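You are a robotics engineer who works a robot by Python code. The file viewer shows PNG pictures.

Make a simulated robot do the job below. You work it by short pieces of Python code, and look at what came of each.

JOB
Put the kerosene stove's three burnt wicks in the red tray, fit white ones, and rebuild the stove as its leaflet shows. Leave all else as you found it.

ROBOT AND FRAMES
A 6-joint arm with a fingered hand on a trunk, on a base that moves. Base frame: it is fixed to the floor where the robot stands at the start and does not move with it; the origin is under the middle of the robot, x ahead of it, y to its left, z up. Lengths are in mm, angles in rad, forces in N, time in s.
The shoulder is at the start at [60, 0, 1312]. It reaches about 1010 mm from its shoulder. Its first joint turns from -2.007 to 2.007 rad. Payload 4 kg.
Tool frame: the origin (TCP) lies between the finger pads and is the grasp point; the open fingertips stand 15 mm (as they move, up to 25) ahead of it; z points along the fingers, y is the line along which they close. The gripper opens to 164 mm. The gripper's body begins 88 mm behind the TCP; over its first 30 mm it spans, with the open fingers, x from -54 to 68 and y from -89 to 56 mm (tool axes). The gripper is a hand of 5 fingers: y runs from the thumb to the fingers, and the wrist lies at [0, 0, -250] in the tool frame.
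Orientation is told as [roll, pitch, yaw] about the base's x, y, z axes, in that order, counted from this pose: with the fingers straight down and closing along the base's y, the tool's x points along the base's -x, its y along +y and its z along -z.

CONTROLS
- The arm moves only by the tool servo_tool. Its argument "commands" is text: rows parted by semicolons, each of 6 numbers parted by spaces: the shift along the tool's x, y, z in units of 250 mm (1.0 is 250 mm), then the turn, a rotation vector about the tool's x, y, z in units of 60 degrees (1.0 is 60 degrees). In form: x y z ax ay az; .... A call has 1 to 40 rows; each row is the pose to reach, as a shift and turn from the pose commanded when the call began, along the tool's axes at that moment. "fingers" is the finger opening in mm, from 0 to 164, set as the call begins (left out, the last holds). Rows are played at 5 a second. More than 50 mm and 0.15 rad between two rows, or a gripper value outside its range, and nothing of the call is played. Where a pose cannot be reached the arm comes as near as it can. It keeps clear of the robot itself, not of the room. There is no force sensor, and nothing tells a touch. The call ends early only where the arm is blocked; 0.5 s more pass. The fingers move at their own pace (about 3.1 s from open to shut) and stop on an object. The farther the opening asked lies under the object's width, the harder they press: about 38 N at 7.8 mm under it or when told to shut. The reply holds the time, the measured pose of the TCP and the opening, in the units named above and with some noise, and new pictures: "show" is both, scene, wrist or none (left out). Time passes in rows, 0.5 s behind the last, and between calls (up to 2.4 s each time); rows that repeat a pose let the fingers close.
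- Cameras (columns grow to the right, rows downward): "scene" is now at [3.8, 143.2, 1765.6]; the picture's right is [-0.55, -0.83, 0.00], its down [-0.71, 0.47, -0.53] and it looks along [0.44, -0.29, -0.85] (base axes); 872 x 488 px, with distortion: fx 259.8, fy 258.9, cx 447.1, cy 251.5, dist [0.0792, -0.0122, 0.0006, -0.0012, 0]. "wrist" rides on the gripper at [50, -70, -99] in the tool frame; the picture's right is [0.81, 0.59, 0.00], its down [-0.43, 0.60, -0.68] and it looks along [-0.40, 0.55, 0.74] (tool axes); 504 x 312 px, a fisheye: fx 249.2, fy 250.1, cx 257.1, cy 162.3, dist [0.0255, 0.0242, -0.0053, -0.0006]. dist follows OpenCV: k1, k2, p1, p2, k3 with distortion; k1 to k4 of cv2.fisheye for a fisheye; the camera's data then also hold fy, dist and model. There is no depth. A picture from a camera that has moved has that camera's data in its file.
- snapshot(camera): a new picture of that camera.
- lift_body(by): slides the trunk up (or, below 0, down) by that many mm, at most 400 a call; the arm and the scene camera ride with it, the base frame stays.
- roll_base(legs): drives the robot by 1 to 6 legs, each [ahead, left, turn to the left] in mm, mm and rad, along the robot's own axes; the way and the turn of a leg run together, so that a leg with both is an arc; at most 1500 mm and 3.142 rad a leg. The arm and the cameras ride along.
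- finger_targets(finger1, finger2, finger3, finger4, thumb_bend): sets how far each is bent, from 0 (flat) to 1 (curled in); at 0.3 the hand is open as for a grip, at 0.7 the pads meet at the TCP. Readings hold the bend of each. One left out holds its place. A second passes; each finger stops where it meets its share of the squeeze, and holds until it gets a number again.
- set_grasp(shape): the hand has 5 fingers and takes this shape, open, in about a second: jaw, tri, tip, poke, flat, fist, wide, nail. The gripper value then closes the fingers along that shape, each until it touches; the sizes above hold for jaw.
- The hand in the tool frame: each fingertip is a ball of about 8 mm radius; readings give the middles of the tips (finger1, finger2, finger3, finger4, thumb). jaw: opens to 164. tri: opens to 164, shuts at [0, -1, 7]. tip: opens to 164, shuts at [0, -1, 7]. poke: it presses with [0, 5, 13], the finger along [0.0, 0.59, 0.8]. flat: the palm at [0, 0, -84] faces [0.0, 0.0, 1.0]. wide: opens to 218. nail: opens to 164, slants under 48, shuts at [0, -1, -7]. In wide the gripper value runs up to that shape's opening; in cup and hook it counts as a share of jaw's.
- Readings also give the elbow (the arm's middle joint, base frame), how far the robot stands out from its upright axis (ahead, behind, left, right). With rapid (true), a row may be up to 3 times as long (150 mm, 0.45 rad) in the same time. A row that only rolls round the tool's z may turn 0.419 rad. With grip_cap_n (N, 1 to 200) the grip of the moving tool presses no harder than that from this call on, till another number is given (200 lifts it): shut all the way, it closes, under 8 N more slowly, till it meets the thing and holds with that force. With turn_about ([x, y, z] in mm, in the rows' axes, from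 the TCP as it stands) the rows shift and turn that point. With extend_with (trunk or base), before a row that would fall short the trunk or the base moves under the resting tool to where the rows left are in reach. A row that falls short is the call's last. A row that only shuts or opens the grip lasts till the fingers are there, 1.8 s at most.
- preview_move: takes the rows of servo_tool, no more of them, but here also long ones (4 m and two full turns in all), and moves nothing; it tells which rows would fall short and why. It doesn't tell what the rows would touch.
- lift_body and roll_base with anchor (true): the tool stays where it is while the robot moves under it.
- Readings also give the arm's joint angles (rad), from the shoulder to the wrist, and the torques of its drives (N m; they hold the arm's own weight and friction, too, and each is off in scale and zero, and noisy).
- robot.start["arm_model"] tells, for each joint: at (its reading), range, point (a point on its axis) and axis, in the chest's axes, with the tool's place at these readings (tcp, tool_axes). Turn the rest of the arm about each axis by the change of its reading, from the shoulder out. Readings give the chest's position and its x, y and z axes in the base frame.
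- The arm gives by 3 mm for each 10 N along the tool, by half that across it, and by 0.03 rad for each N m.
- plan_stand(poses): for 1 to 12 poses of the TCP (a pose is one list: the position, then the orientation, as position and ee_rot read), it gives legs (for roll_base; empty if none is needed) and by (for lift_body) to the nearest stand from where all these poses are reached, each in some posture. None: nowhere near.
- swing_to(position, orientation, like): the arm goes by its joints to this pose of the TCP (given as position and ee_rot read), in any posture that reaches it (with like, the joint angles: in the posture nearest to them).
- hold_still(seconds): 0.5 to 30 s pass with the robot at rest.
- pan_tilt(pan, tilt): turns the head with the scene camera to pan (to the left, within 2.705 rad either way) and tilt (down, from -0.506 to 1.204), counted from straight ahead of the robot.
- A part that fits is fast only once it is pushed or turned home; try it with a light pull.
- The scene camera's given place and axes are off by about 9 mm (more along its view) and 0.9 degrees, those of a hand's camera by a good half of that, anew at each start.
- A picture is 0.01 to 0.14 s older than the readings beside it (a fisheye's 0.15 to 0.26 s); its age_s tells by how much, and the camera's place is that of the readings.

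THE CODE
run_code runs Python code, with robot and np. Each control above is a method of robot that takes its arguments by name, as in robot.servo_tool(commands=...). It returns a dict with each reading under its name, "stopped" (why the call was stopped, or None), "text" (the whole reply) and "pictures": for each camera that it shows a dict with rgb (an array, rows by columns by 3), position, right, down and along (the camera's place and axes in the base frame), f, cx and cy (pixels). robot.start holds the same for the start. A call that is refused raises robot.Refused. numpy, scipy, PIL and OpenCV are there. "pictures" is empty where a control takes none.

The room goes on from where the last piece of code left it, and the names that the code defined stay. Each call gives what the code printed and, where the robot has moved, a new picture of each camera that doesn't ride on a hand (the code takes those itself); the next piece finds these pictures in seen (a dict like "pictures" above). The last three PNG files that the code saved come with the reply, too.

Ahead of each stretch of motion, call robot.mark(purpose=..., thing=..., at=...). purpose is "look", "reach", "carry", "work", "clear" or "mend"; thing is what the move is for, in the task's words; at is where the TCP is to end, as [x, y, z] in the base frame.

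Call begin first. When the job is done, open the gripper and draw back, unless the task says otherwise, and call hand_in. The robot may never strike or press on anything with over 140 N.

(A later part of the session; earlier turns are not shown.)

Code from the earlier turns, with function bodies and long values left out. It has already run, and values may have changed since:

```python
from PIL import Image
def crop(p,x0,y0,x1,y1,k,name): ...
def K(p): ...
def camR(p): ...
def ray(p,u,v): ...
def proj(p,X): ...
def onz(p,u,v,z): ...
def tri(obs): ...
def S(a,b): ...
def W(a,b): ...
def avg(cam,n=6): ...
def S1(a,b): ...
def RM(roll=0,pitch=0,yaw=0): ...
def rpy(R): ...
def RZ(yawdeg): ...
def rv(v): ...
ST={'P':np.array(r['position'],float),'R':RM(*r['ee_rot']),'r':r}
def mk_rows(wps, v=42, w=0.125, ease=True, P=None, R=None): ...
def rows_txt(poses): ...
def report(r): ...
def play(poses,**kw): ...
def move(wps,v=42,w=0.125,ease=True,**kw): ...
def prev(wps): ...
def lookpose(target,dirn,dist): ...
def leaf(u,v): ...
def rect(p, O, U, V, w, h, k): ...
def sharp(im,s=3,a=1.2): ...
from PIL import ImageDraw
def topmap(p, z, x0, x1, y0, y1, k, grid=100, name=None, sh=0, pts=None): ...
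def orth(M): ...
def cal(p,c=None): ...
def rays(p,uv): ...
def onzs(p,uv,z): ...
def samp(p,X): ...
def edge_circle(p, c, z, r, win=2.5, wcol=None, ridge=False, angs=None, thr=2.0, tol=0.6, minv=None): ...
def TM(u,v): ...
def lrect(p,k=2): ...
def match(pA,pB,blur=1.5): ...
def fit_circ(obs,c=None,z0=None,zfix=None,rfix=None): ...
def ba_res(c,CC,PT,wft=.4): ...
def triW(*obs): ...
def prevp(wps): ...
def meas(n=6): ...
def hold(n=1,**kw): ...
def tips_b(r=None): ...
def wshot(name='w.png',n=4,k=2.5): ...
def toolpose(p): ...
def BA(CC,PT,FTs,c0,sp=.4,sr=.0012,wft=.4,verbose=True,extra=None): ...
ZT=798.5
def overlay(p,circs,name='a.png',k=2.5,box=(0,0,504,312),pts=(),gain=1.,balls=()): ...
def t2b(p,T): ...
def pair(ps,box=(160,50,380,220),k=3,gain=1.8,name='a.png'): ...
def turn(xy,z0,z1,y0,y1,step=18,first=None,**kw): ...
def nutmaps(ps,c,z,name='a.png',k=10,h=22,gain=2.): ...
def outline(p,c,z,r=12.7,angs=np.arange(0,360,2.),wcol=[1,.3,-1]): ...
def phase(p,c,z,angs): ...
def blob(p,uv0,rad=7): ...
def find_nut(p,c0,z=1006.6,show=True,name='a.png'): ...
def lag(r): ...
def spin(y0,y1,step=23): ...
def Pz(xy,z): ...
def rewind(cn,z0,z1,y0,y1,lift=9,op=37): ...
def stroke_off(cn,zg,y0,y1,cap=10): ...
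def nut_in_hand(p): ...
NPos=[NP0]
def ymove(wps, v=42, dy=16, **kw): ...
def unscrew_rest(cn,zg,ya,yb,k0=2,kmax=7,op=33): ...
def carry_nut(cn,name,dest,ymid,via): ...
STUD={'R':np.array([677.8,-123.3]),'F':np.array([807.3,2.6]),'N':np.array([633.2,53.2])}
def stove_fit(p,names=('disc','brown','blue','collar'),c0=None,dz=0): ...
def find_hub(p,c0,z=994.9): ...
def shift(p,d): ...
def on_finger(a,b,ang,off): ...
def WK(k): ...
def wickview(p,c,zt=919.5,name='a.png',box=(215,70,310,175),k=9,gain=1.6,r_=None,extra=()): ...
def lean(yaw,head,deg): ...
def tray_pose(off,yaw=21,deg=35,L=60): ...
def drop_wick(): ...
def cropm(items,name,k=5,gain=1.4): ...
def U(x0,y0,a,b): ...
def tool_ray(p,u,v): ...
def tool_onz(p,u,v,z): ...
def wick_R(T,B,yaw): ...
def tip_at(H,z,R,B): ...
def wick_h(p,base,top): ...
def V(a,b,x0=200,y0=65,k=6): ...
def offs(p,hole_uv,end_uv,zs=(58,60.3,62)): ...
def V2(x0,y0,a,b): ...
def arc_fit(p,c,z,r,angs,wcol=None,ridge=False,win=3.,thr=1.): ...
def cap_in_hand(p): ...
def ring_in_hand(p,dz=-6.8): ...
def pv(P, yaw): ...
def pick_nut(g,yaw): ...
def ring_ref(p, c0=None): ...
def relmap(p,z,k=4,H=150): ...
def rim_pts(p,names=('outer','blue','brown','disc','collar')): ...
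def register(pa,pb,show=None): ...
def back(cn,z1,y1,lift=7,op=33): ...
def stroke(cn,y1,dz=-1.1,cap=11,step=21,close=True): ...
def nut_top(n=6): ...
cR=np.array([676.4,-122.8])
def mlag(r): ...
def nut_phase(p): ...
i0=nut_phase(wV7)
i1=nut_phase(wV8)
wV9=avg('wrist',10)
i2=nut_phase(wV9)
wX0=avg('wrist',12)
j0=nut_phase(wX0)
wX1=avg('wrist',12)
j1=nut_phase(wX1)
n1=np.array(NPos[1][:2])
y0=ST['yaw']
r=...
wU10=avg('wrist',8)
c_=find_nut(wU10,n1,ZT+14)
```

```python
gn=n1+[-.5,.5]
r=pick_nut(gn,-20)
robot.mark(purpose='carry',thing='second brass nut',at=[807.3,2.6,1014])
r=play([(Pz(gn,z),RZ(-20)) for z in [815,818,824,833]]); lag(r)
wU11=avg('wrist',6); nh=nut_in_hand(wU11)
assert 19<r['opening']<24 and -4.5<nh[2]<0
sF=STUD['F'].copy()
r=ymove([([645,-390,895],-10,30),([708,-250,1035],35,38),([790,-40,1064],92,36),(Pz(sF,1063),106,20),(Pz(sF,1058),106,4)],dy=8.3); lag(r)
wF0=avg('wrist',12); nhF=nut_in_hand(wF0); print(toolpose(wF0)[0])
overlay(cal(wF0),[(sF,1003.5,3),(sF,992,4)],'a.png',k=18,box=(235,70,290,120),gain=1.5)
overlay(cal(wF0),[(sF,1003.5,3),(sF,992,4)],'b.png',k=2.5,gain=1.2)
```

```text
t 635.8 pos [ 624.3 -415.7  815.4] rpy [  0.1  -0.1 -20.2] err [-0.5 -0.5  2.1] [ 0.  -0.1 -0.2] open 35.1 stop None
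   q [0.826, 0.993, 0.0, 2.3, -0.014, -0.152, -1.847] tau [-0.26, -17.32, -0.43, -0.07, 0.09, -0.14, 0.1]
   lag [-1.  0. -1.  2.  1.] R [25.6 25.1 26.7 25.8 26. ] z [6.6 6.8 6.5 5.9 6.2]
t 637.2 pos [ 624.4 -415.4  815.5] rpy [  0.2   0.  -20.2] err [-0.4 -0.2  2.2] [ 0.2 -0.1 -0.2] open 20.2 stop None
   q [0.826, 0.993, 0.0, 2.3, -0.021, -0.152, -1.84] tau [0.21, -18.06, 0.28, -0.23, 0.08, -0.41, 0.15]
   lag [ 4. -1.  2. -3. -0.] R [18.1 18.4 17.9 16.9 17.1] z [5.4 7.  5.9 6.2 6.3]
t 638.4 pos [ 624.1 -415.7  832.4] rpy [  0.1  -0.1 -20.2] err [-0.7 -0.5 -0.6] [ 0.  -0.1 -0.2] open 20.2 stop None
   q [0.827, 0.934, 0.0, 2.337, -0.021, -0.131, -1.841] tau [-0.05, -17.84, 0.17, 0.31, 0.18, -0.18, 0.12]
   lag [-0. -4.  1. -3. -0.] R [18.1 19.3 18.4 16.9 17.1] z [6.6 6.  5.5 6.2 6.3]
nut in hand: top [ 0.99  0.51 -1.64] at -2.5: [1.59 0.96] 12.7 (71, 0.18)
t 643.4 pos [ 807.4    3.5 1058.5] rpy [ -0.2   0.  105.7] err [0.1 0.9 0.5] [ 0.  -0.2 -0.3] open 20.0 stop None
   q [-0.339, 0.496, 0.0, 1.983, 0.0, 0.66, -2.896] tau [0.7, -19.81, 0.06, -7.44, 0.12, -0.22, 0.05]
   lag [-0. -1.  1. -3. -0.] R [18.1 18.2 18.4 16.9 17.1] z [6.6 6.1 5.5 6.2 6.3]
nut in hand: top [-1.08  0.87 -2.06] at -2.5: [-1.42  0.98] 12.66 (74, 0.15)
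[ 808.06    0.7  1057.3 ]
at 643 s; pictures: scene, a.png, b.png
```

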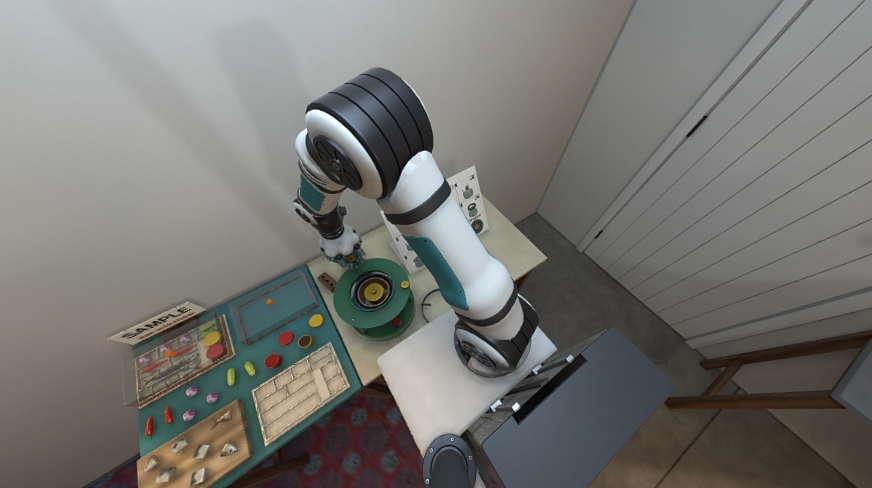

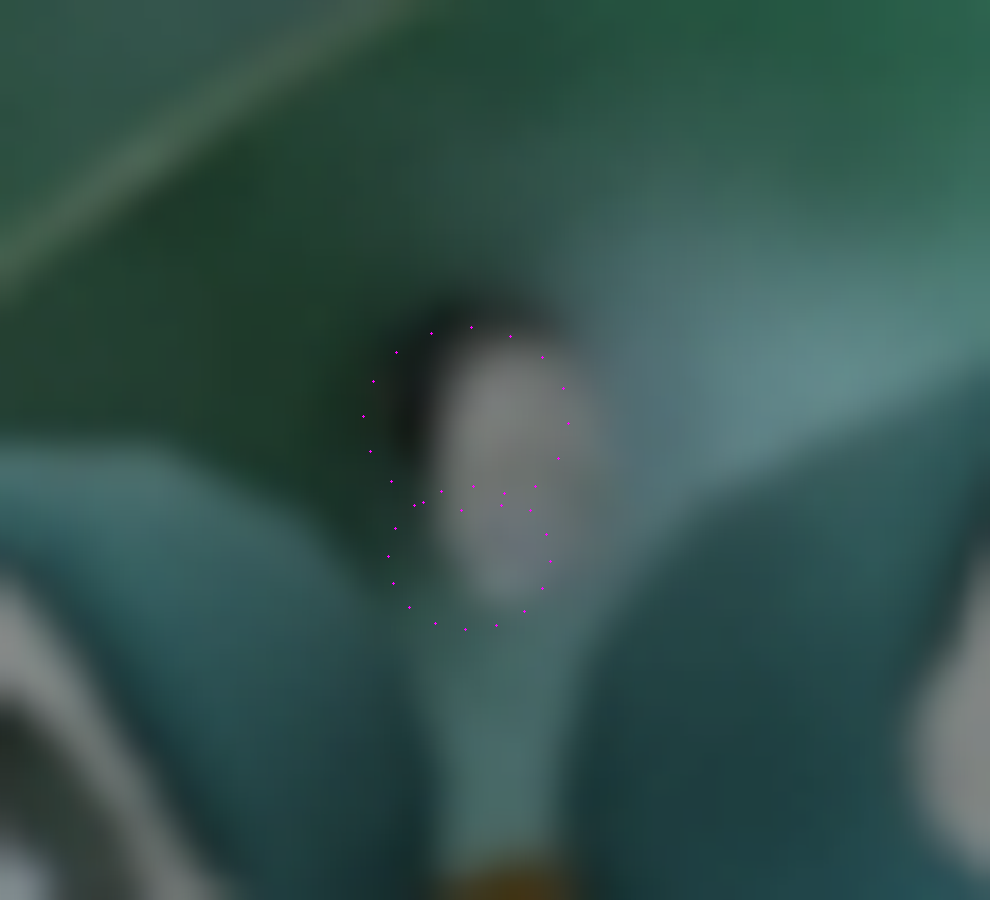

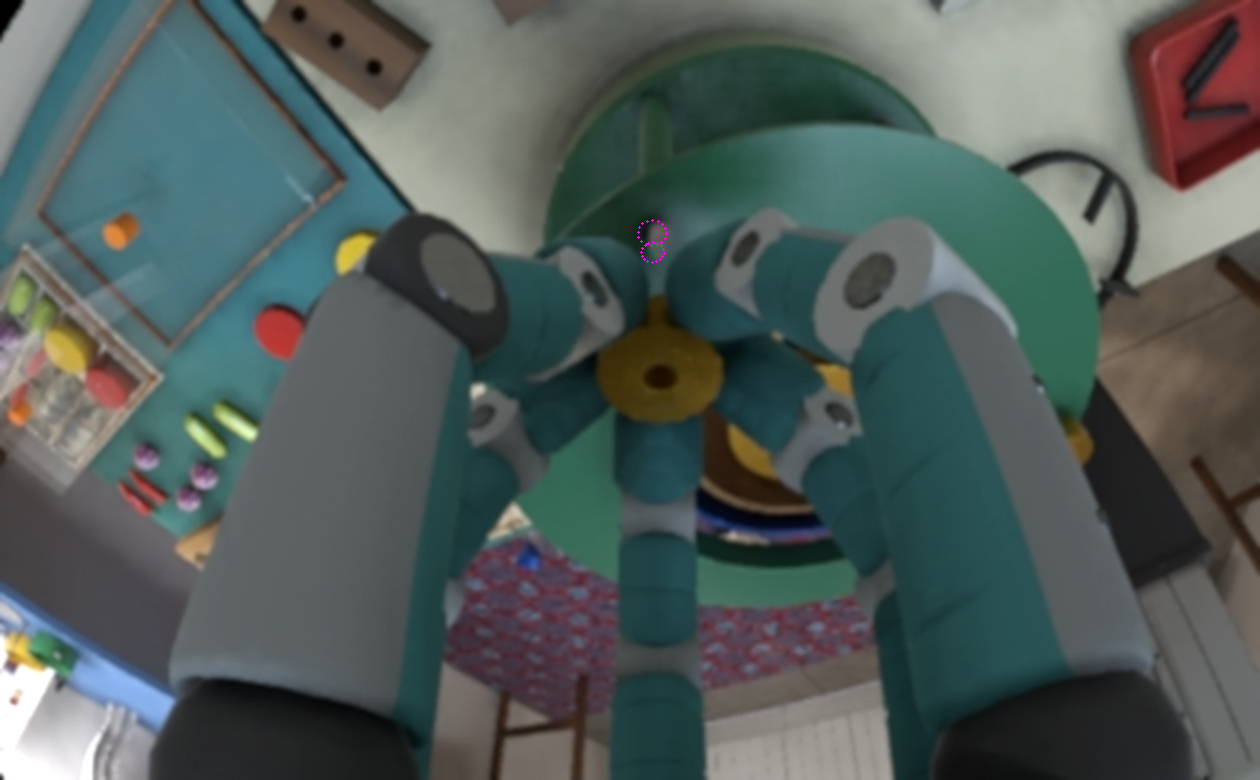

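```python
SF=onz(cal(wF0),263.3,99.2,1003.5); P=toolpose(wF0)[0]; off=(SF-P-nhF)[:2]; print('stud',SF,'need',off)
cF=sF+off+[-.6,.3]; print(cF)
r=play([(Pz(cF,z),RZ(106)) for z in [1052,1041,1031,1025.5,1023.5,1023]]); lag(r)
wF1=avg('wrist',12); t=register(wF0,wF1); P=toolpose(wF1)[0]+t; nh=nut_in_hand(wF1); print('  tool',P.round(2),'stud - nut',(SF-P-nh).round(2))
A=rim_pts(wF0); B=rim_pts(wF1)
I=Image.fromarray(np.vstack([np.array(Image.fromarray(w['rgb']).resize((1008,624),Image.LANCZOS)) for w in (wF0,wF1)])); d=ImageDraw.Draw(I)
for k,D in enumerate((A,B)):
    for n in D:
        for u,v in (D[n][1]+.5)*2: d.ellipse([u-1,v-1+624*k,u+1,v+1+624*k],fill=(255,0,255))
I.save('a.png')
```

```text
stud [ 807.64    0.57 1003.5 ] need [ 0.66 -1.  ]
[807.36   1.9 ]
t 645.1 pos [ 807.6    1.5 1023.5] rpy [ -0.1   0.  105.6] err [ 0.2 -0.4  0.5] [ 0.  -0.1 -0.4] open 20.6 stop None
   q [-0.337, 0.569, 0.0, 1.981, 0.0, 0.588, -2.896] tau [0.55, -20.62, -0.09, -6.97, 0.17, -0.28, 0.05]
   lag [ 2. -1. -1.  3. -0.] R [18.2 18.8 17.8 17.5 17.1] z [7.1 6.1 6.3 6.3 6.3]
shift [-0.59 -2.02 -1.  ] rms 0.37 [('outer', 59), ('brown', 8), ('disc', 40)] sd [0.15 0.07 0.07]
nut in hand: top [-0.67  0.7  -1.57] at -2.5: [-1.38  0.93] 12.73 (74, 0.17)
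  tool [ 806.73   -1.45 1023.14] stud - nut [  1.58   1.33 -18.07]
at 645 s; pictures: scene, a.png
```

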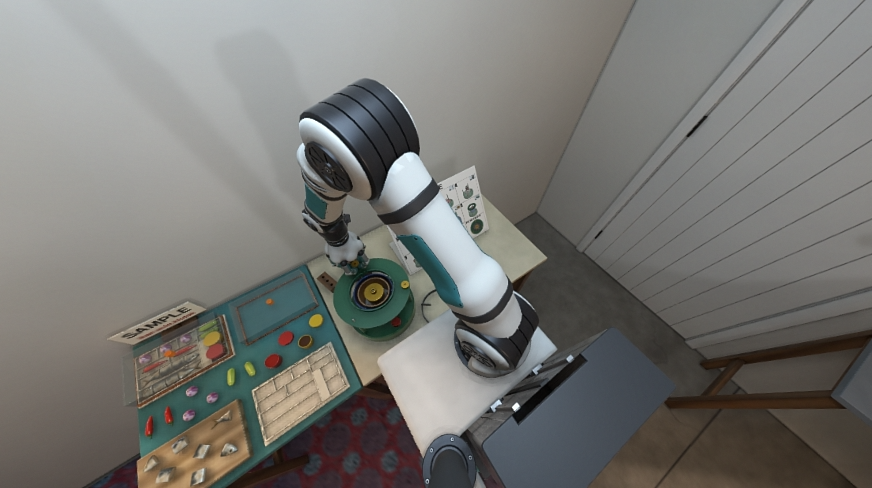

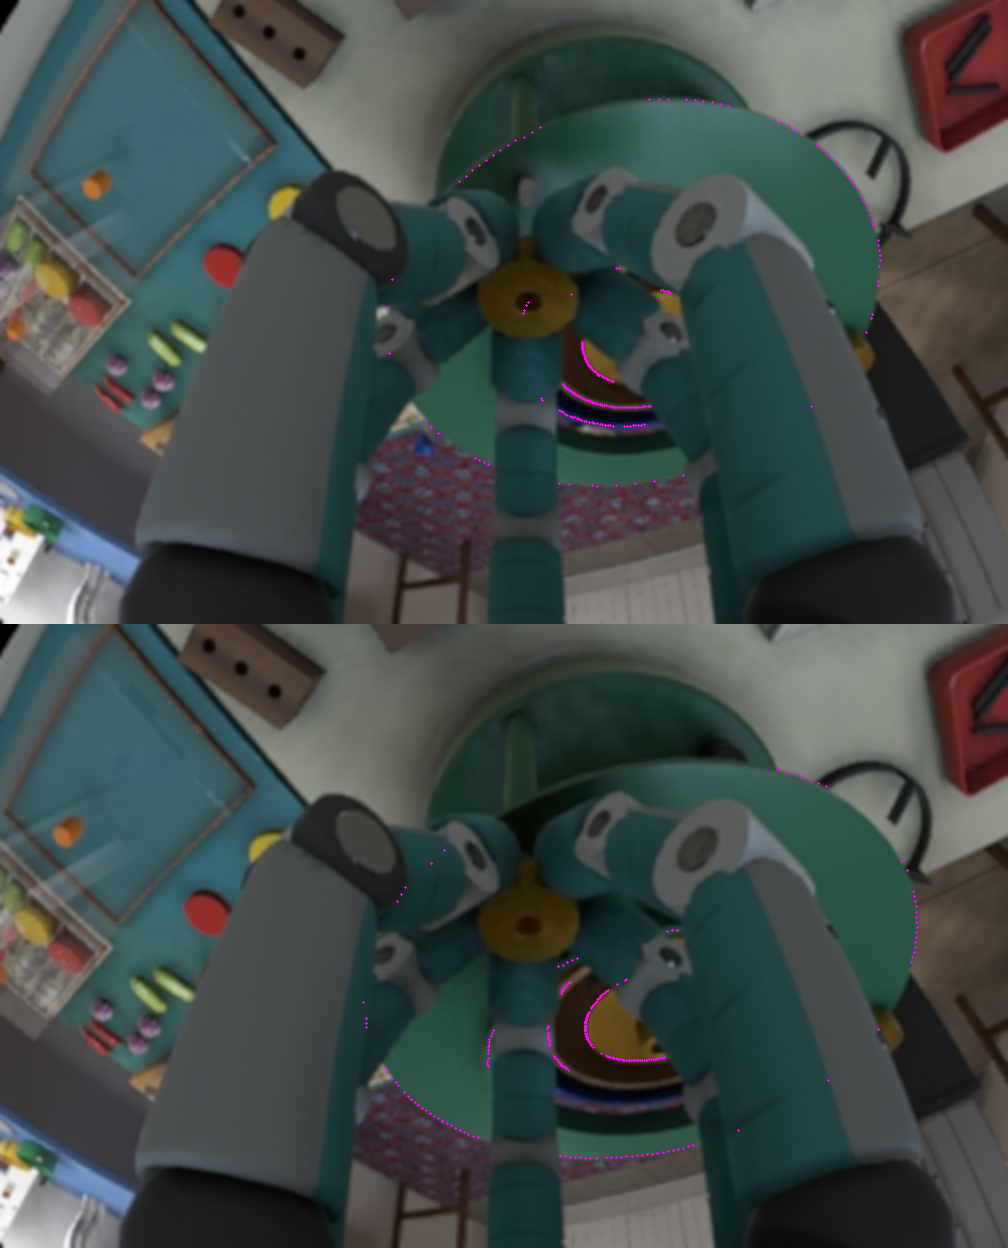

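```python
def tool_map(p,z,H=(75,60),k=6,dzt=None):
    P,R=toolpose(p); zz=z if dzt is None else P[2]-dzt
    return np.array(topmap(cal(p),zz,P[0]-45,P[0]+45,P[1]-75,P[1]+45,k,grid=0))
m0=tool_map(wF0,992,dzt=1058.3-992); m1=tool_map(wF1,992,dzt=1023.4-992)
p0_=tool_map(wF0,0,dzt=1058.3-880); p1_=tool_map(wF1,0,dzt=1023.4-880)
Image.fromarray(np.clip(np.vstack([np.hstack([m0,m1]),np.hstack([p0_,p1_])]).astype(float)*1.8,0,255).astype(np.uint8)).save('a.png')
def edge_rel(p,zt,angs):
    P,R=toolpose(p); q=cal(p); c=np.array([708.6,-23.]); a=np.radians(angs); rr=np.arange(112,128,.1); z=P[2]-(zt-992)
    c=c-np.array([807.6,1.0])+P[:2]
    X=np.stack([c[0]+np.outer(np.cos(a),rr),c[1]+np.outer(np.sin(a),rr),np.full((len(a),len(rr)),z)],-1)
    col,ok=samp(q,X.reshape(-1,3)); return col.reshape(len(a),len(rr),3)
angs=np.arange(-40,40,1.)
e0=edge_rel(wF0,1058.3,angs); e1=edge_rel(wF1,1023.4,angs)
Image.fromarray(np.clip(np.hstack([e0,e1])*2,0,255).astype(np.uint8)).resize((1280,640),Image.NEAREST).save('b.png')
```

```text
at 645 s; pictures: a.png, b.png
```

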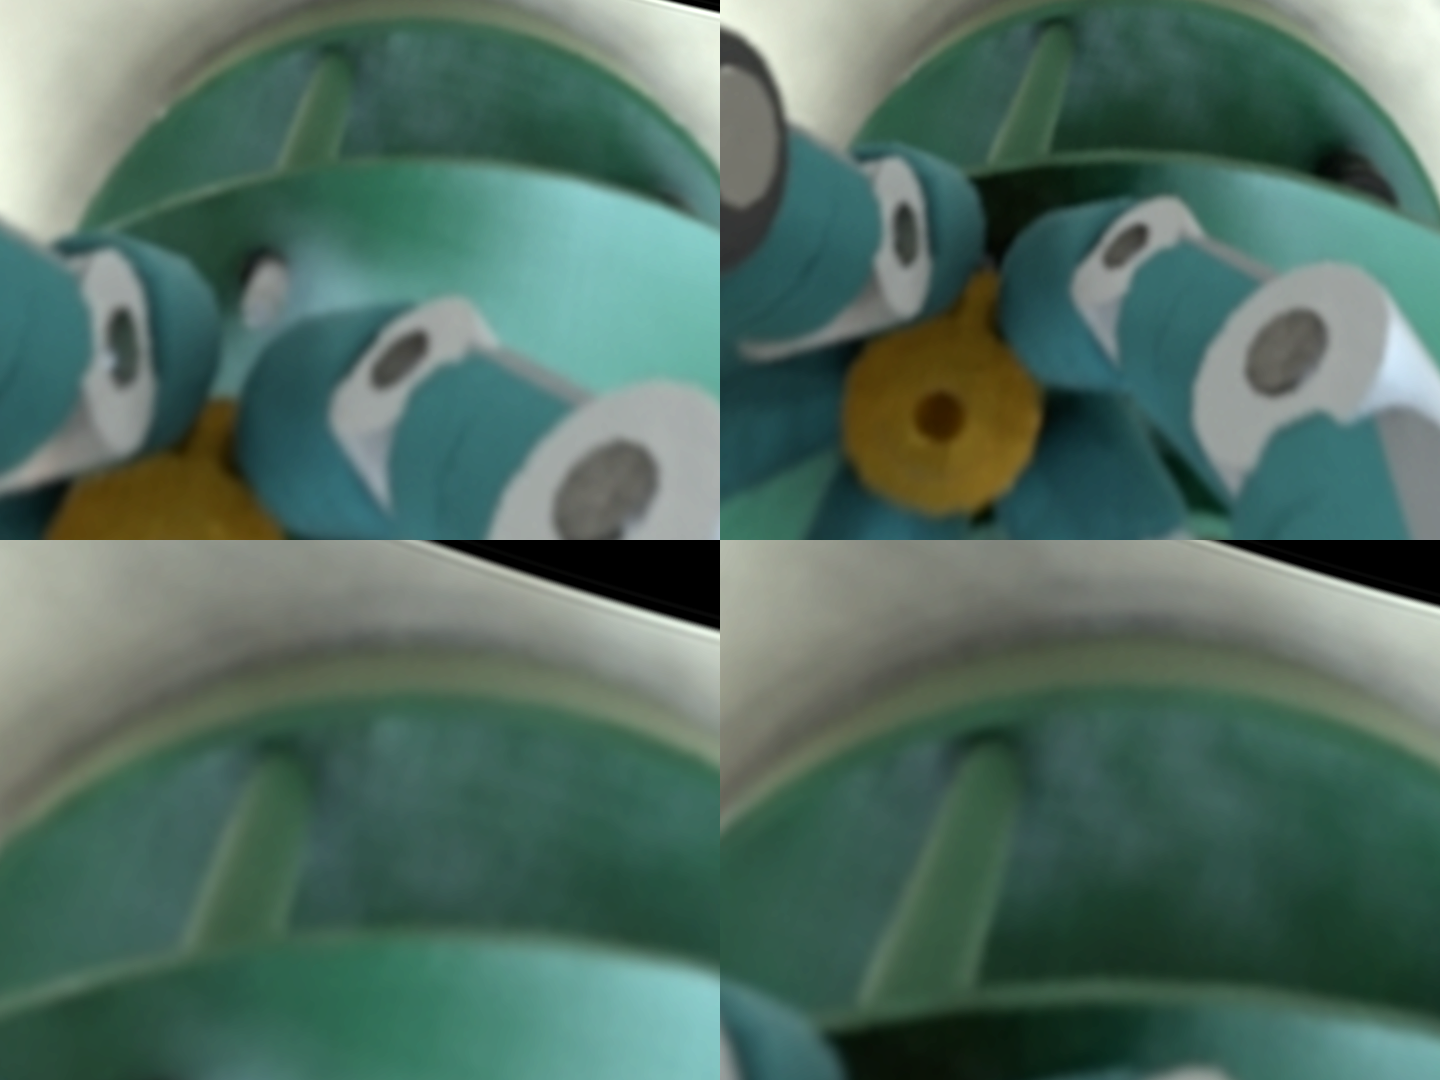

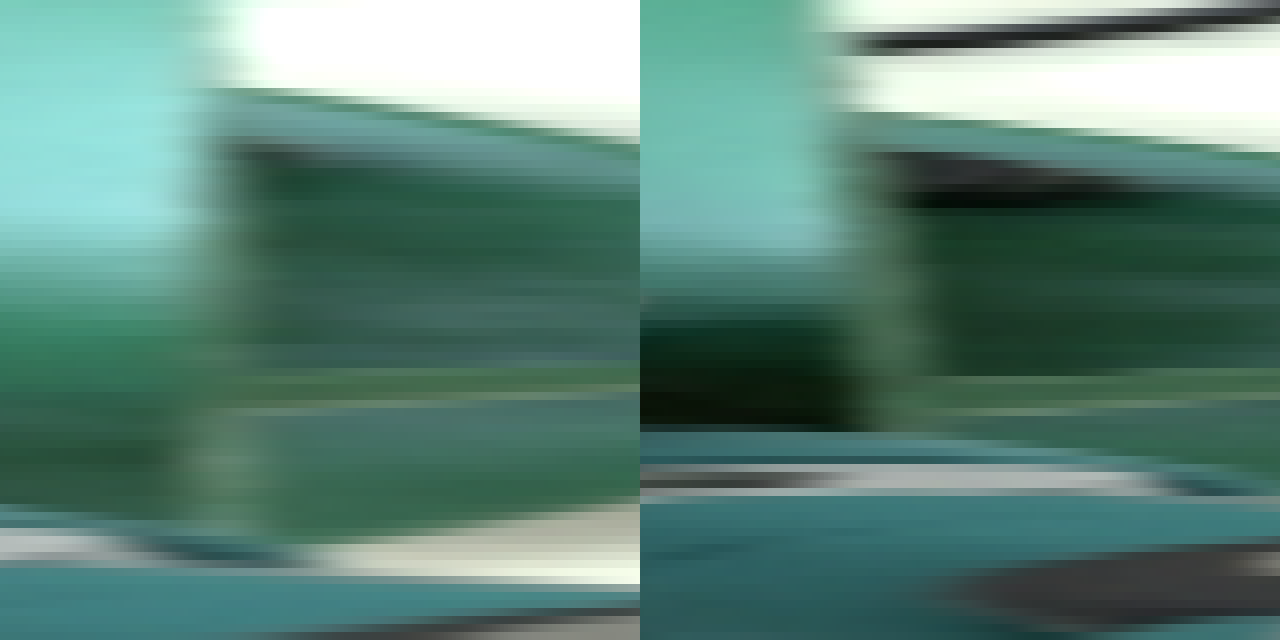

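```python
cF=cF+[1.3,.6]
r=play([(Pz(cF,z),RZ(106)) for z in [1022,1020.5,1019,1017.5,1016.5]]); lag(r)
wF2=avg('wrist',10); t=register(wF0,wF2); P=toolpose(wF2)[0]+t; nh=nut_in_hand(wF2); print('  tool',toolpose(wF2)[0].round(1),P.round(2),'stud - nut',(SF-P-nh).round(2))
```

```text
t 646.3 pos [ 808.8    2.1 1017.8] rpy [ -0.1   0.  105.6] err [ 0.1 -0.4  1.3] [ 0.  -0.1 -0.4] open 19.7 stop None
   q [-0.335, 0.583, 0.0, 1.976, 0.0, 0.579, -2.897] tau [1.37, -20.58, 0.02, -6.46, 0.0, -0.14, 0.09]
   lag [-2. -1. -1. -1. -0.] R [17.7 18.8 17.8 17.2 17.1] z [5.9 6.1 6.3 5.5 6.3]
shift [ 0.43 -2.    0.91] rms 0.28 [('outer', 57), ('blue', 31), ('brown', 53), ('disc', 48)] sd [0.1  0.05 0.05]
nut in hand: top [-0.45  0.75 -1.43] at -2.5: [-1.27  1.05] 12.75 (74, 0.18)
  tool [ 808.3    0.4 1016.3] [ 808.77   -1.58 1017.2 ] stud - nut [ -0.69   1.4  -12.27]
at 646 s; pictures: scene
```

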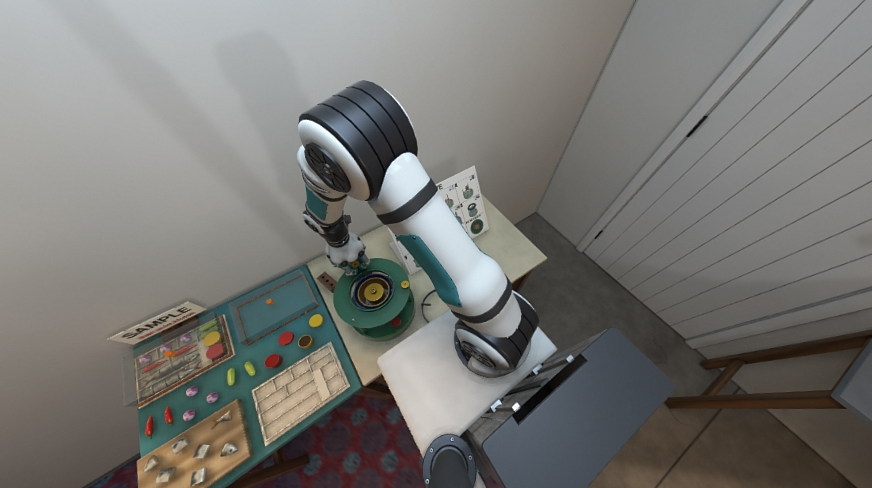

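```python
robot.mark(purpose='work',thing='second brass nut',at=[*cF,1009])
cF=cF+[-.3,.1]
r=play([(Pz(cF,z),RZ(106)) for z in [1015,1013.3,1011.7,1010.5]]); lag(r)
w=nut_top()
assert r['position'][2]<1015.5
r=turn(cF,1010.5,1009.8,106,-220,step=21,first=8); ST['yaw']=-220; lag(r); wF3=nut_top()
r=back(cF,1010.0,106); wF4=nut_top()
pair([wF2,wF3,wF4],box=(220,100,310,190),k=5,name='a.png',gain=1.8)
```

```text
t 647.2 pos [ 808.1    2.3 1011.9] rpy [ -0.2   0.  105.6] err [-0.3 -0.3  1.4] [ 0.  -0.2 -0.4] open 20.5 stop None
   q [-0.337, 0.595, 0.0, 1.972, 0.0, 0.571, -2.896] tau [2.06, -17.47, -0.07, -4.98, -0.17, -0.04, 0.02]
   lag [-2. -1. -1. -1. -0.] R [17.7 18.8 17.8 17.2 17.1] z [5.9 6.1 6.3 5.5 6.3]
nut in hand: top [-0.74  0.91 -1.57] at -2.5: [-1.47  1.17] 12.73 (74, 0.19)
   nut top z 1011.7
t 651.1 pos [ 807.3    3.6 1011.7] rpy [  0.3   0.1 139.6] err [-1.1  1.   1.9] [-0.3  0.2 -0.4] open 22.1 stop None
   q [-0.34, 0.6, 0.0, 1.967, -0.007, 0.576, 2.803] tau [-0.11, -19.63, 0.36, -6.54, 0.06, -0.49, 0.03]
   lag [-2. -2. -1. -1. -0.] R [17.7 18.4 17.8 17.2 17.1] z [5.9 5.9 6.3 5.5 6.3]
nut in hand: top [-1.02  0.46 -0.58] at -2.5: [-2.6   0.01] 12.84 (74, 0.16)
   nut top z 1011.2
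t 656.5 pos [ 808.9    2.9 1010. ] rpy [  0.1   0.  105.9] err [0.5 0.3 0. ] [-0.   0.1 -0.1] open 33.2 stop None
   q [-0.337, 0.602, 0.0, 1.969, 0.002, 0.569, -2.901] tau [-0.31, -21.43, -0.01, -6.18, 0.08, -0.22, 0.16]
nut in hand: top [-1.21  1.02  0.59] at -2.5: [-3.73  1.83] 13.02 (74, 0.12)
   nut top z 1010.4
at 657 s; pictures: scene, a.png
```

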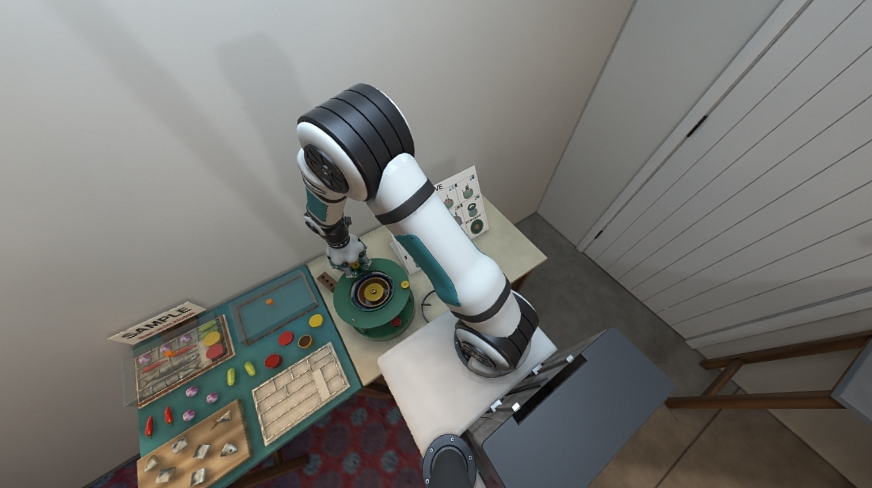

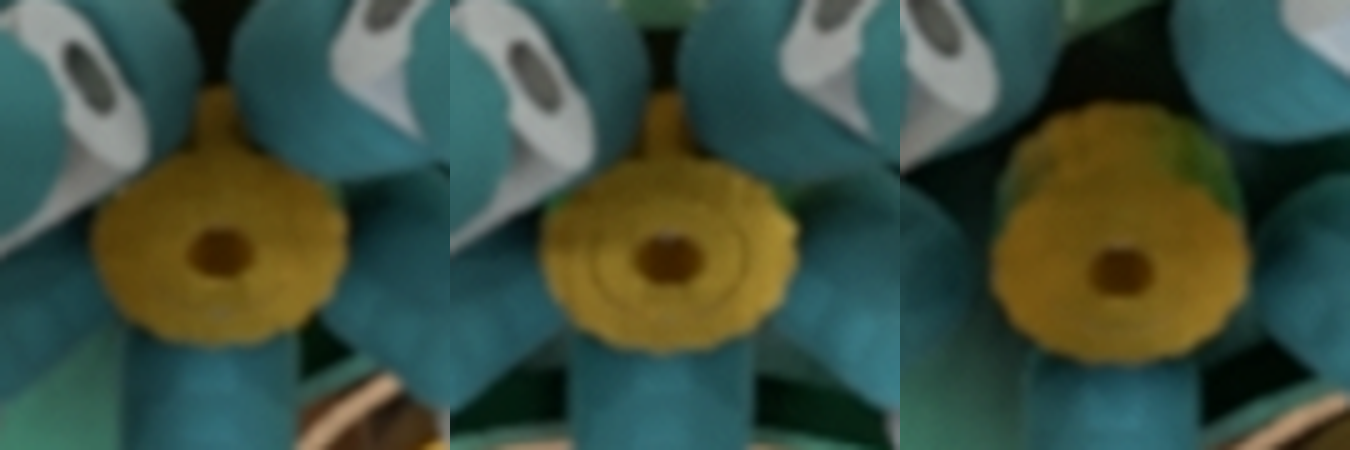

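```python
cF=cF+[-.4,0]
r=stroke(cF,-220); w=nut_top()
for z in (1009.6,1009.2):
    if r['joint torques'][6]>.3: break
    r=back(cF,z,106); w=nut_top()
    r=stroke(cF,-220,dz=-1.0); w=nut_top()
pair([wF4,w],box=(220,100,310,190),k=6,name='a.png',gain=1.8)
```

```text
t 661.8 pos [ 807.9    2.7 1010.4] rpy [  0.2  -0.1 140.1] err [-0.1  0.1  1.5] [-0.1  0.2  0.1] open 21.7 stop None
   q [-0.337, 0.604, 0.0, 1.967, 0.003, 0.571, 2.786] tau [-1.08, -20.46, 0.04, -6.26, 0.32, -0.17, 0.14]
   lag [-2. -1.  0. -3.  0.] R [18.5 18.4 18.8 17.7 16.7] z [6.3 5.7 6.  6.4 5.5]
nut in hand: top [-1.51  0.32  0.67] at -2.5: [-4.15 -0.44] 13.03 (74, 0.12)
   nut top z 1010.8
t 667.1 pos [ 807.6    0.7 1009.4] rpy [  0.1   0.  106. ] err [-0.4 -1.9 -0.2] [-0.   0.1 -0. ] open 33.0 stop None
   q [-0.335, 0.602, 0.0, 1.969, 0.002, 0.572, -2.901] tau [0.57, -19.24, 0.04, -6.96, 0.12, -0.4, 0.01]
nut in hand: top [-0.66  1.5  -2.22] at -2.5: [-0.86  1.58] 12.64 (74, 0.13)
   nut top z 1007.0
t 672.4 pos [ 807.4    1.1 1009. ] rpy [ -0.1  -0.1 140. ] err [-0.6 -1.5  0.4] [ 0.1  0.  -0. ] open 20.0 stop None
   q [-0.335, 0.6, 0.0, 1.974, 0.005, 0.565, 2.784] tau [-0.89, -20.44, 0.44, -4.9, 0.21, 0.42, 0.14]
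   lag [-2. -0.  0. -2. -1.] R [18.5 18.2 17.8 17.4 18.3] z [6.3 6.4 5.8 7.2 7.3]
nut in hand: top [-1.35  0.69 -0.8 ] at -2.5: [-2.74  0.31] 12.83 (74, 0.14)
   nut top z 1008.0
t 677.9 pos [ 808.4    3.3 1010.4] rpy [  0.1   0.1 106.1] err [0.4 0.7 1.2] [-0.1  0.1  0.1] open 33.1 stop None
   q [-0.339, 0.602, 0.0, 1.969, -0.003, 0.571, -2.897] tau [-0.37, -20.28, -0.2, -6.64, 0.12, -0.12, 0.14]
nut in hand: top [ 0.03  1.2  -1.02] at -2.5: [-1.14  1.58] 12.8 (74, 0.13)
   nut top z 1008.6
t 683.3 pos [ 810.4    2.5 1009.3] rpy [  0.1  -0.1 140.1] err [ 2.4 -0.1  1.1] [-0.1  0.1  0.1] open 20.2 stop None
   q [-0.337, 0.604, 0.0, 1.967, 0.0, 0.571, 2.787] tau [-0.99, -18.98, 0.21, -5.28, 0.25, -0.02, 0.22]
   lag [-14.  -4.   5.   0.   5.] R [17.3 16.9 19.4 17.6 17.4] z [5.7 6.5 6.2 5.3 6.1]
nut in hand: top [-3.02  0.61 -2.06] at -2.5: [-3.4   0.52] 12.66 (74, 0.15)
   nut top z 1007.3
at 683 s; pictures: scene, a.png
```

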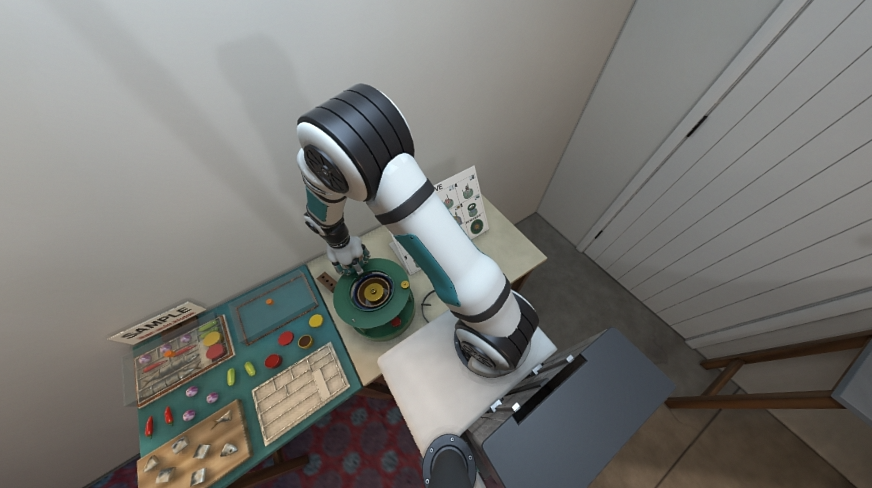

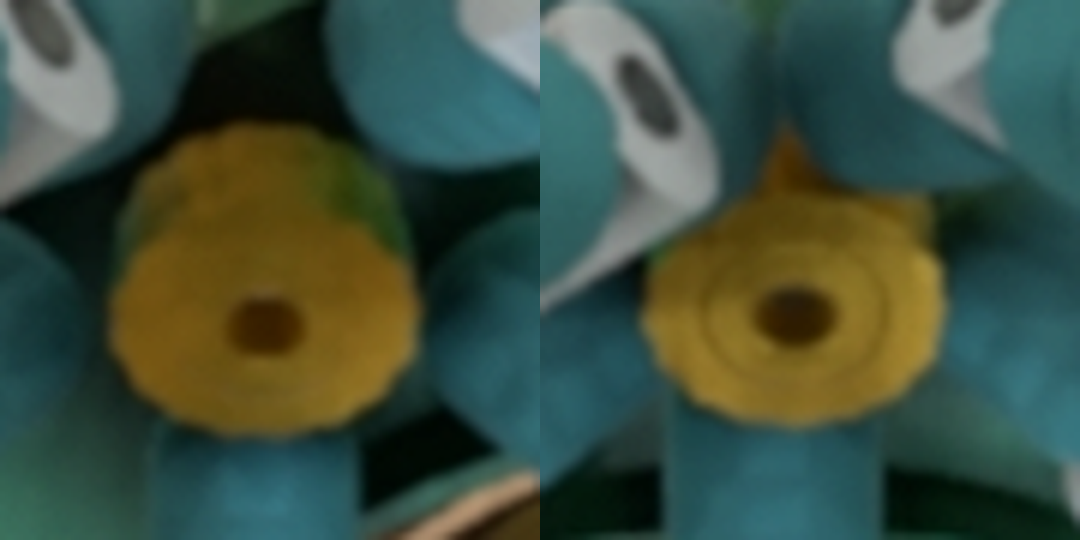

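```python
def nut_phase2(p):
    P,R=toolpose(p); q=cal(p); d=P[:2]-q['position'][:2]; a0=np.degrees(np.arctan2(d[1],d[0])); c=P[:2].copy(); z=P[2]-2.5
    for win in [4,2]:
        x,uv,st=edge_circle(q,c,z,12.6,win=win,wcol=[1,.3,-1],angs=a0+np.arange(-110,111,3),tol=.5); c=x[:2]
    ph=phase(q,c,z,a0+np.arange(-100,101,2.))[3]; return ph[1],ph[2]
def finish(cn,ymin,stepdeg=56.25):
    first=True; ph0=nut_phase2(avg('wrist',10)); print('phase',ph0)
    while ST['yaw']-stepdeg>=ymin:
        r=stroke(cn,ST['yaw']-stepdeg,dz=-.1,step=12,close=first,cap=12); first=False
        ph=nut_phase2(avg('wrist',10)); dp=(ph[1]-ph0[1]+11.25)%22.5-11.25
        print('   lag %.1f tau7 %.2f phase'%(mlag(r),r['joint torques'][6]),ph,'change %.1f'%dp)
        if r['joint torques'][6]>.33 or (abs(dp)<3.5 and min(ph[0],ph0[0])>=.07 and r['joint torques'][6]>.17): return True
        ph0=ph
    return False
r=back(cF,1008.8,106); wF5=nut_top()
print(finish(cF,-220)); wF6=nut_top(10)
pair([wF5,wF6],box=(220,100,310,190),k=6,name='a.png',gain=1.8)
```

```text
t 688.6 pos [ 809.3    3.1 1009.7] rpy [ -0.1   0.  106.2] err [1.3 0.5 0.9] [ 0.  -0.1  0.2] open 34.5 stop None
   q [-0.337, 0.602, 0.0, 1.97, 0.0, 0.564, -2.904] tau [0.01, -21.21, 0.11, -6.38, 0.15, -0.13, 0.17]
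nut in hand: top [-0.77  1.3  -2.49] at -2.5: [-0.77  1.3 ] 12.6 (74, 0.14)
   nut top z 1006.5
phase (np.float64(0.19), np.float64(-11.2))
t 691.5 pos [ 809.1    3.1 1009.5] rpy [-0.3  0.2 49.5] err [1.1 0.5 0.8] [-0.3 -0.1 -0.2] open 20.5 stop None
   q [-0.34, 0.602, 0.0, 1.97, -0.01, 0.567, -1.902] tau [-1.65, -19.63, 0.31, -6.04, 0.54, 0.31, 0.17]
   lag [-4. -3.  3. -2. -1.] R [16.9 18.1 17.5 17.8 16.2] z [5.9 6.1 6.3 6.2 5.9]
   lag -1.3 tau7 0.17 phase (np.float64(0.18), np.float64(1.3)) change -10.0
t 692.8 pos [ 808.7    2.9 1009.4] rpy [-0.3 -0.2 -6.6] err [0.7 0.3 0.8] [-0.3 -0.2 -0.1] open 20.5 stop None
   q [-0.339, 0.604, 0.0, 1.97, -0.009, 0.567, -0.925] tau [0.03, -19.76, -0.13, -6.88, 0.29, -0.63, 0.15]
   lag [-4. -3.  3. -2. -1.] R [16.9 18.1 17.5 17.8 16.2] z [5.9 6.1 6.3 6.2 5.9]
   lag -1.3 tau7 0.15 phase (np.float64(0.21), np.float64(-10.6)) change 10.6
t 694.2 pos [ 808.7    3.1 1009.4] rpy [ -0.5  -0.1 -62.8] err [0.7 0.5 0.9] [-0.3  0.4 -0. ] open 20.6 stop None
   q [-0.337, 0.606, 0.0, 1.963, -0.002, 0.578, 0.045] tau [0.02, -20.49, 0.11, -7.94, 0.2, -0.57, 0.26]
   lag [-5. -0. -4. -2. -1.] R [17.6 19.5 17.5 17.8 16.2] z [6.  6.5 5.2 6.2 5.9]
   lag -2.4 tau7 0.26 phase (np.float64(0.26), np.float64(3.4)) change -8.5
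t 695.6 pos [ 806.6    1.7 1009.8] rpy [  -0.1   -0.1 -118.5] err [-1.4 -0.9  1.4] [-0.   0.1  0.5] open 20.6 stop None
   q [-0.339, 0.604, 0.0, 1.97, 0.0, 0.569, 1.018] tau [0.8, -21.69, 0.16, -7.4, 0.33, -0.79, 0.44]
   lag [-12. -10. -14.   2.  -1.] R [17.8 18.5 18.2 16.6 16.2] z [5.9 5.3 5.9 6.3 5.9]
   lag -7.0 tau7 0.44 phase (np.float64(0.05), np.float64(-9.1)) change 10.0
True
nut in hand: top [ 0.55 -2.   -2.27] at -2.5: [ 0.63 -2.16] 12.62 (70, 0.2)
   nut top z 1006.9
at 696 s; pictures: scene, a.png
```

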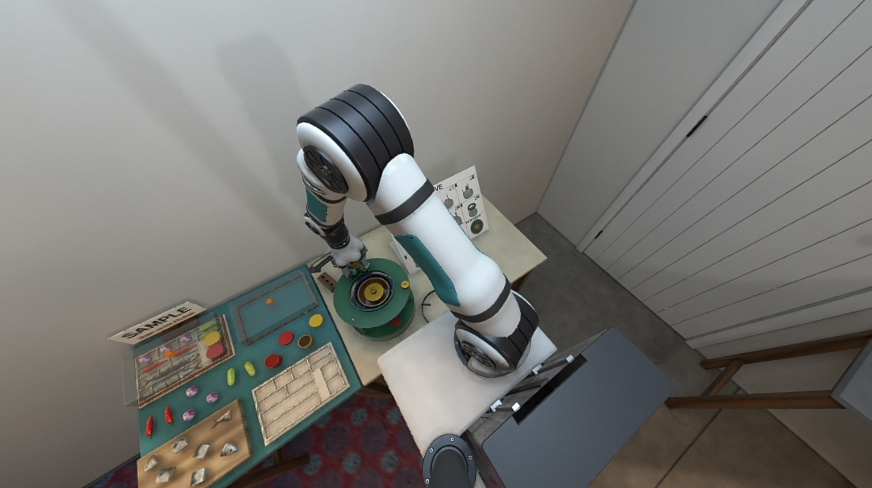

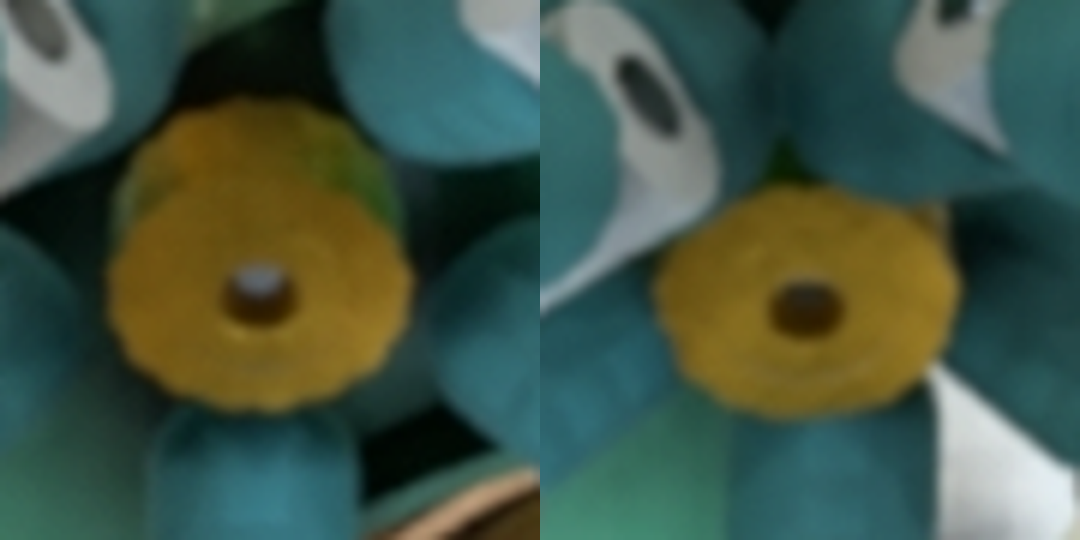

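```python
def tighten(cn,ymin,n=2):
    ph0=nut_phase2(avg('wrist',12)); print('phase',ph0)
    for i in range(n):
        if ST['yaw']-33.75<ymin: return False
        r=stroke(cn,ST['yaw']-33.75,dz=0,step=7,close=False,cap=15)
        ph=nut_phase2(avg('wrist',12)); dp=(ph[1]-ph0[1]+11.25)%22.5-11.25
        print('   lag %.1f tau7 %.2f phase'%(mlag(r),r['joint torques'][6]),ph,'change %.1f'%dp)
        if abs(dp)<3.5 and min(ph[0],ph0[0])>=.07: return True
        ph0=ph
    return False
wF7=avg('wrist',12); k0=nut_phase(wF7)
print(tighten(cF,-220,1)); wF8=avg('wrist',12); k1=nut_phase(wF8)
Image.fromarray(np.clip(np.hstack([k0,k1]).astype(float)*1.9,0,255).astype(np.uint8)).save('a.png')
```

```text
nut in hand: top [ 0.6  -2.05 -2.33] at -2.5: [ 0.67 -2.19] 12.6 (70, 0.21)
   phase (np.float64(0.06), np.float64(-8.5))
phase (np.float64(0.04), np.float64(-9.6))
t 697.1 pos [ 806.1    1.3 1010.3] rpy [   0.1   -0.3 -152.3] err [-1.9 -1.3  1.9] [-0.2  0.2  0.4] open 20.2 stop None
   q [-0.339, 0.602, 0.0, 1.972, -0.005, 0.569, 1.613] tau [1.41, -19.88, 0.11, -9.21, 0.34, -1.04, 0.39]
   lag [16. 50. 19. 15. -1.] R [18.1 17.7 16.1 16.2 16.2] z [6.3 2.6 5.4 3.9 5.9]
   lag 20.0 tau7 0.39 phase (np.float64(0.07), np.float64(4.3)) change -8.6
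False
nut in hand: top [ 0.26 -1.06 -3.16] at -2.5: [ 0.31 -0.35] 12.52 (44, 0.23)
   phase (np.float64(0.12), np.float64(2.2))
at 697 s; pictures: scene, a.png
```

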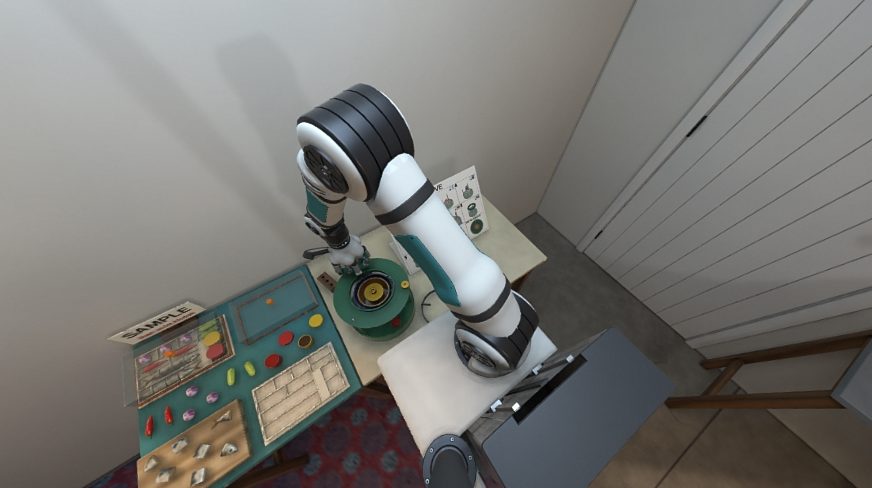

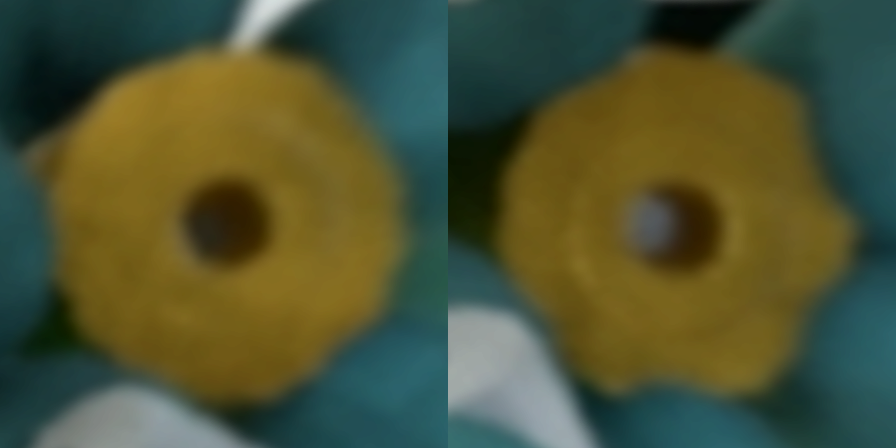

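```python
def last_twist(cn):
    r=hold(2,fingers=31); a=avg('wrist',12); j0=nut_phase(a); p0=nut_phase2(a)
    r=stroke(cn,ST['yaw']-33.75,dz=0,step=6,cap=15); print('lag',mlag(r))
    r=hold(2,fingers=31); b=avg('wrist',12); j1=nut_phase(b); p1=nut_phase2(b); print(p0,p1)
    Image.fromarray(np.clip(np.hstack([j0,j1]).astype(float)*1.9,0,255).astype(np.uint8)).save('a.png')
    pair([a,b],box=(220,100,310,190),k=7,name='b.png',gain=1.8)
cF=cF+[.4,0]
last_twist(cF)
```

```text
t 698.8 pos [ 807.5    1.7 1008.7] rpy [   0.    -0.3 -152.9] err [-0.5 -0.9  0.3] [-0.2  0.3 -0.1] open 31.4 stop None
   q [-0.339, 0.604, 0.0, 1.967, -0.002, 0.574, 1.62] tau [0.21, -19.98, 0.5, -6.3, 0.1, -0.01, 0.06]
nut in hand: top [-0.85 -0.45 -0.87] at -2.5: [-1.03 -1.85] 12.8 (74, 0.15)
   phase (np.float64(0.16), np.float64(7.1))
t 701.5 pos [ 809.3    1.7 1008.3] rpy [ -0.1  -0.3 174.2] err [ 0.9 -0.9 -0.1] [0.1 0.3 0.7] open 21.1 stop None
   q [-0.335, 0.606, 0.0, 1.967, 0.009, 0.569, 2.183] tau [0.21, -21.34, 0.29, -7.2, 0.4, -0.41, 0.47]
   lag [-14.  -3. -17.   7.  -1.] R [16.7 16.8 17.3 17.9 17. ] z [6.1 6.3 6.3 5.4 6.1]
lag -5.821193142462141
t 703.0 pos [ 808.5    2.7 1009. ] rpy [ -0.1  -0.1 173.3] err [0.1 0.1 0.6] [ 0.1  0.1 -0.2] open 31.3 stop None
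   q [-0.335, 0.604, 0.0, 1.967, 0.007, 0.571, 2.199] tau [0.2, -19.97, -0.27, -6.53, 0.12, -0.04, 0.01]
nut in hand: top [-2.15 -0.06 -1.82] at -2.5: [-2.53 -0.48] 12.69 (74, 0.14)
   phase (np.float64(0.16), np.float64(6.3))
(np.float64(0.16), np.float64(6.7)) (np.float64(0.17), np.float64(6.3))
at 703 s; pictures: scene, a.png, b.png
```

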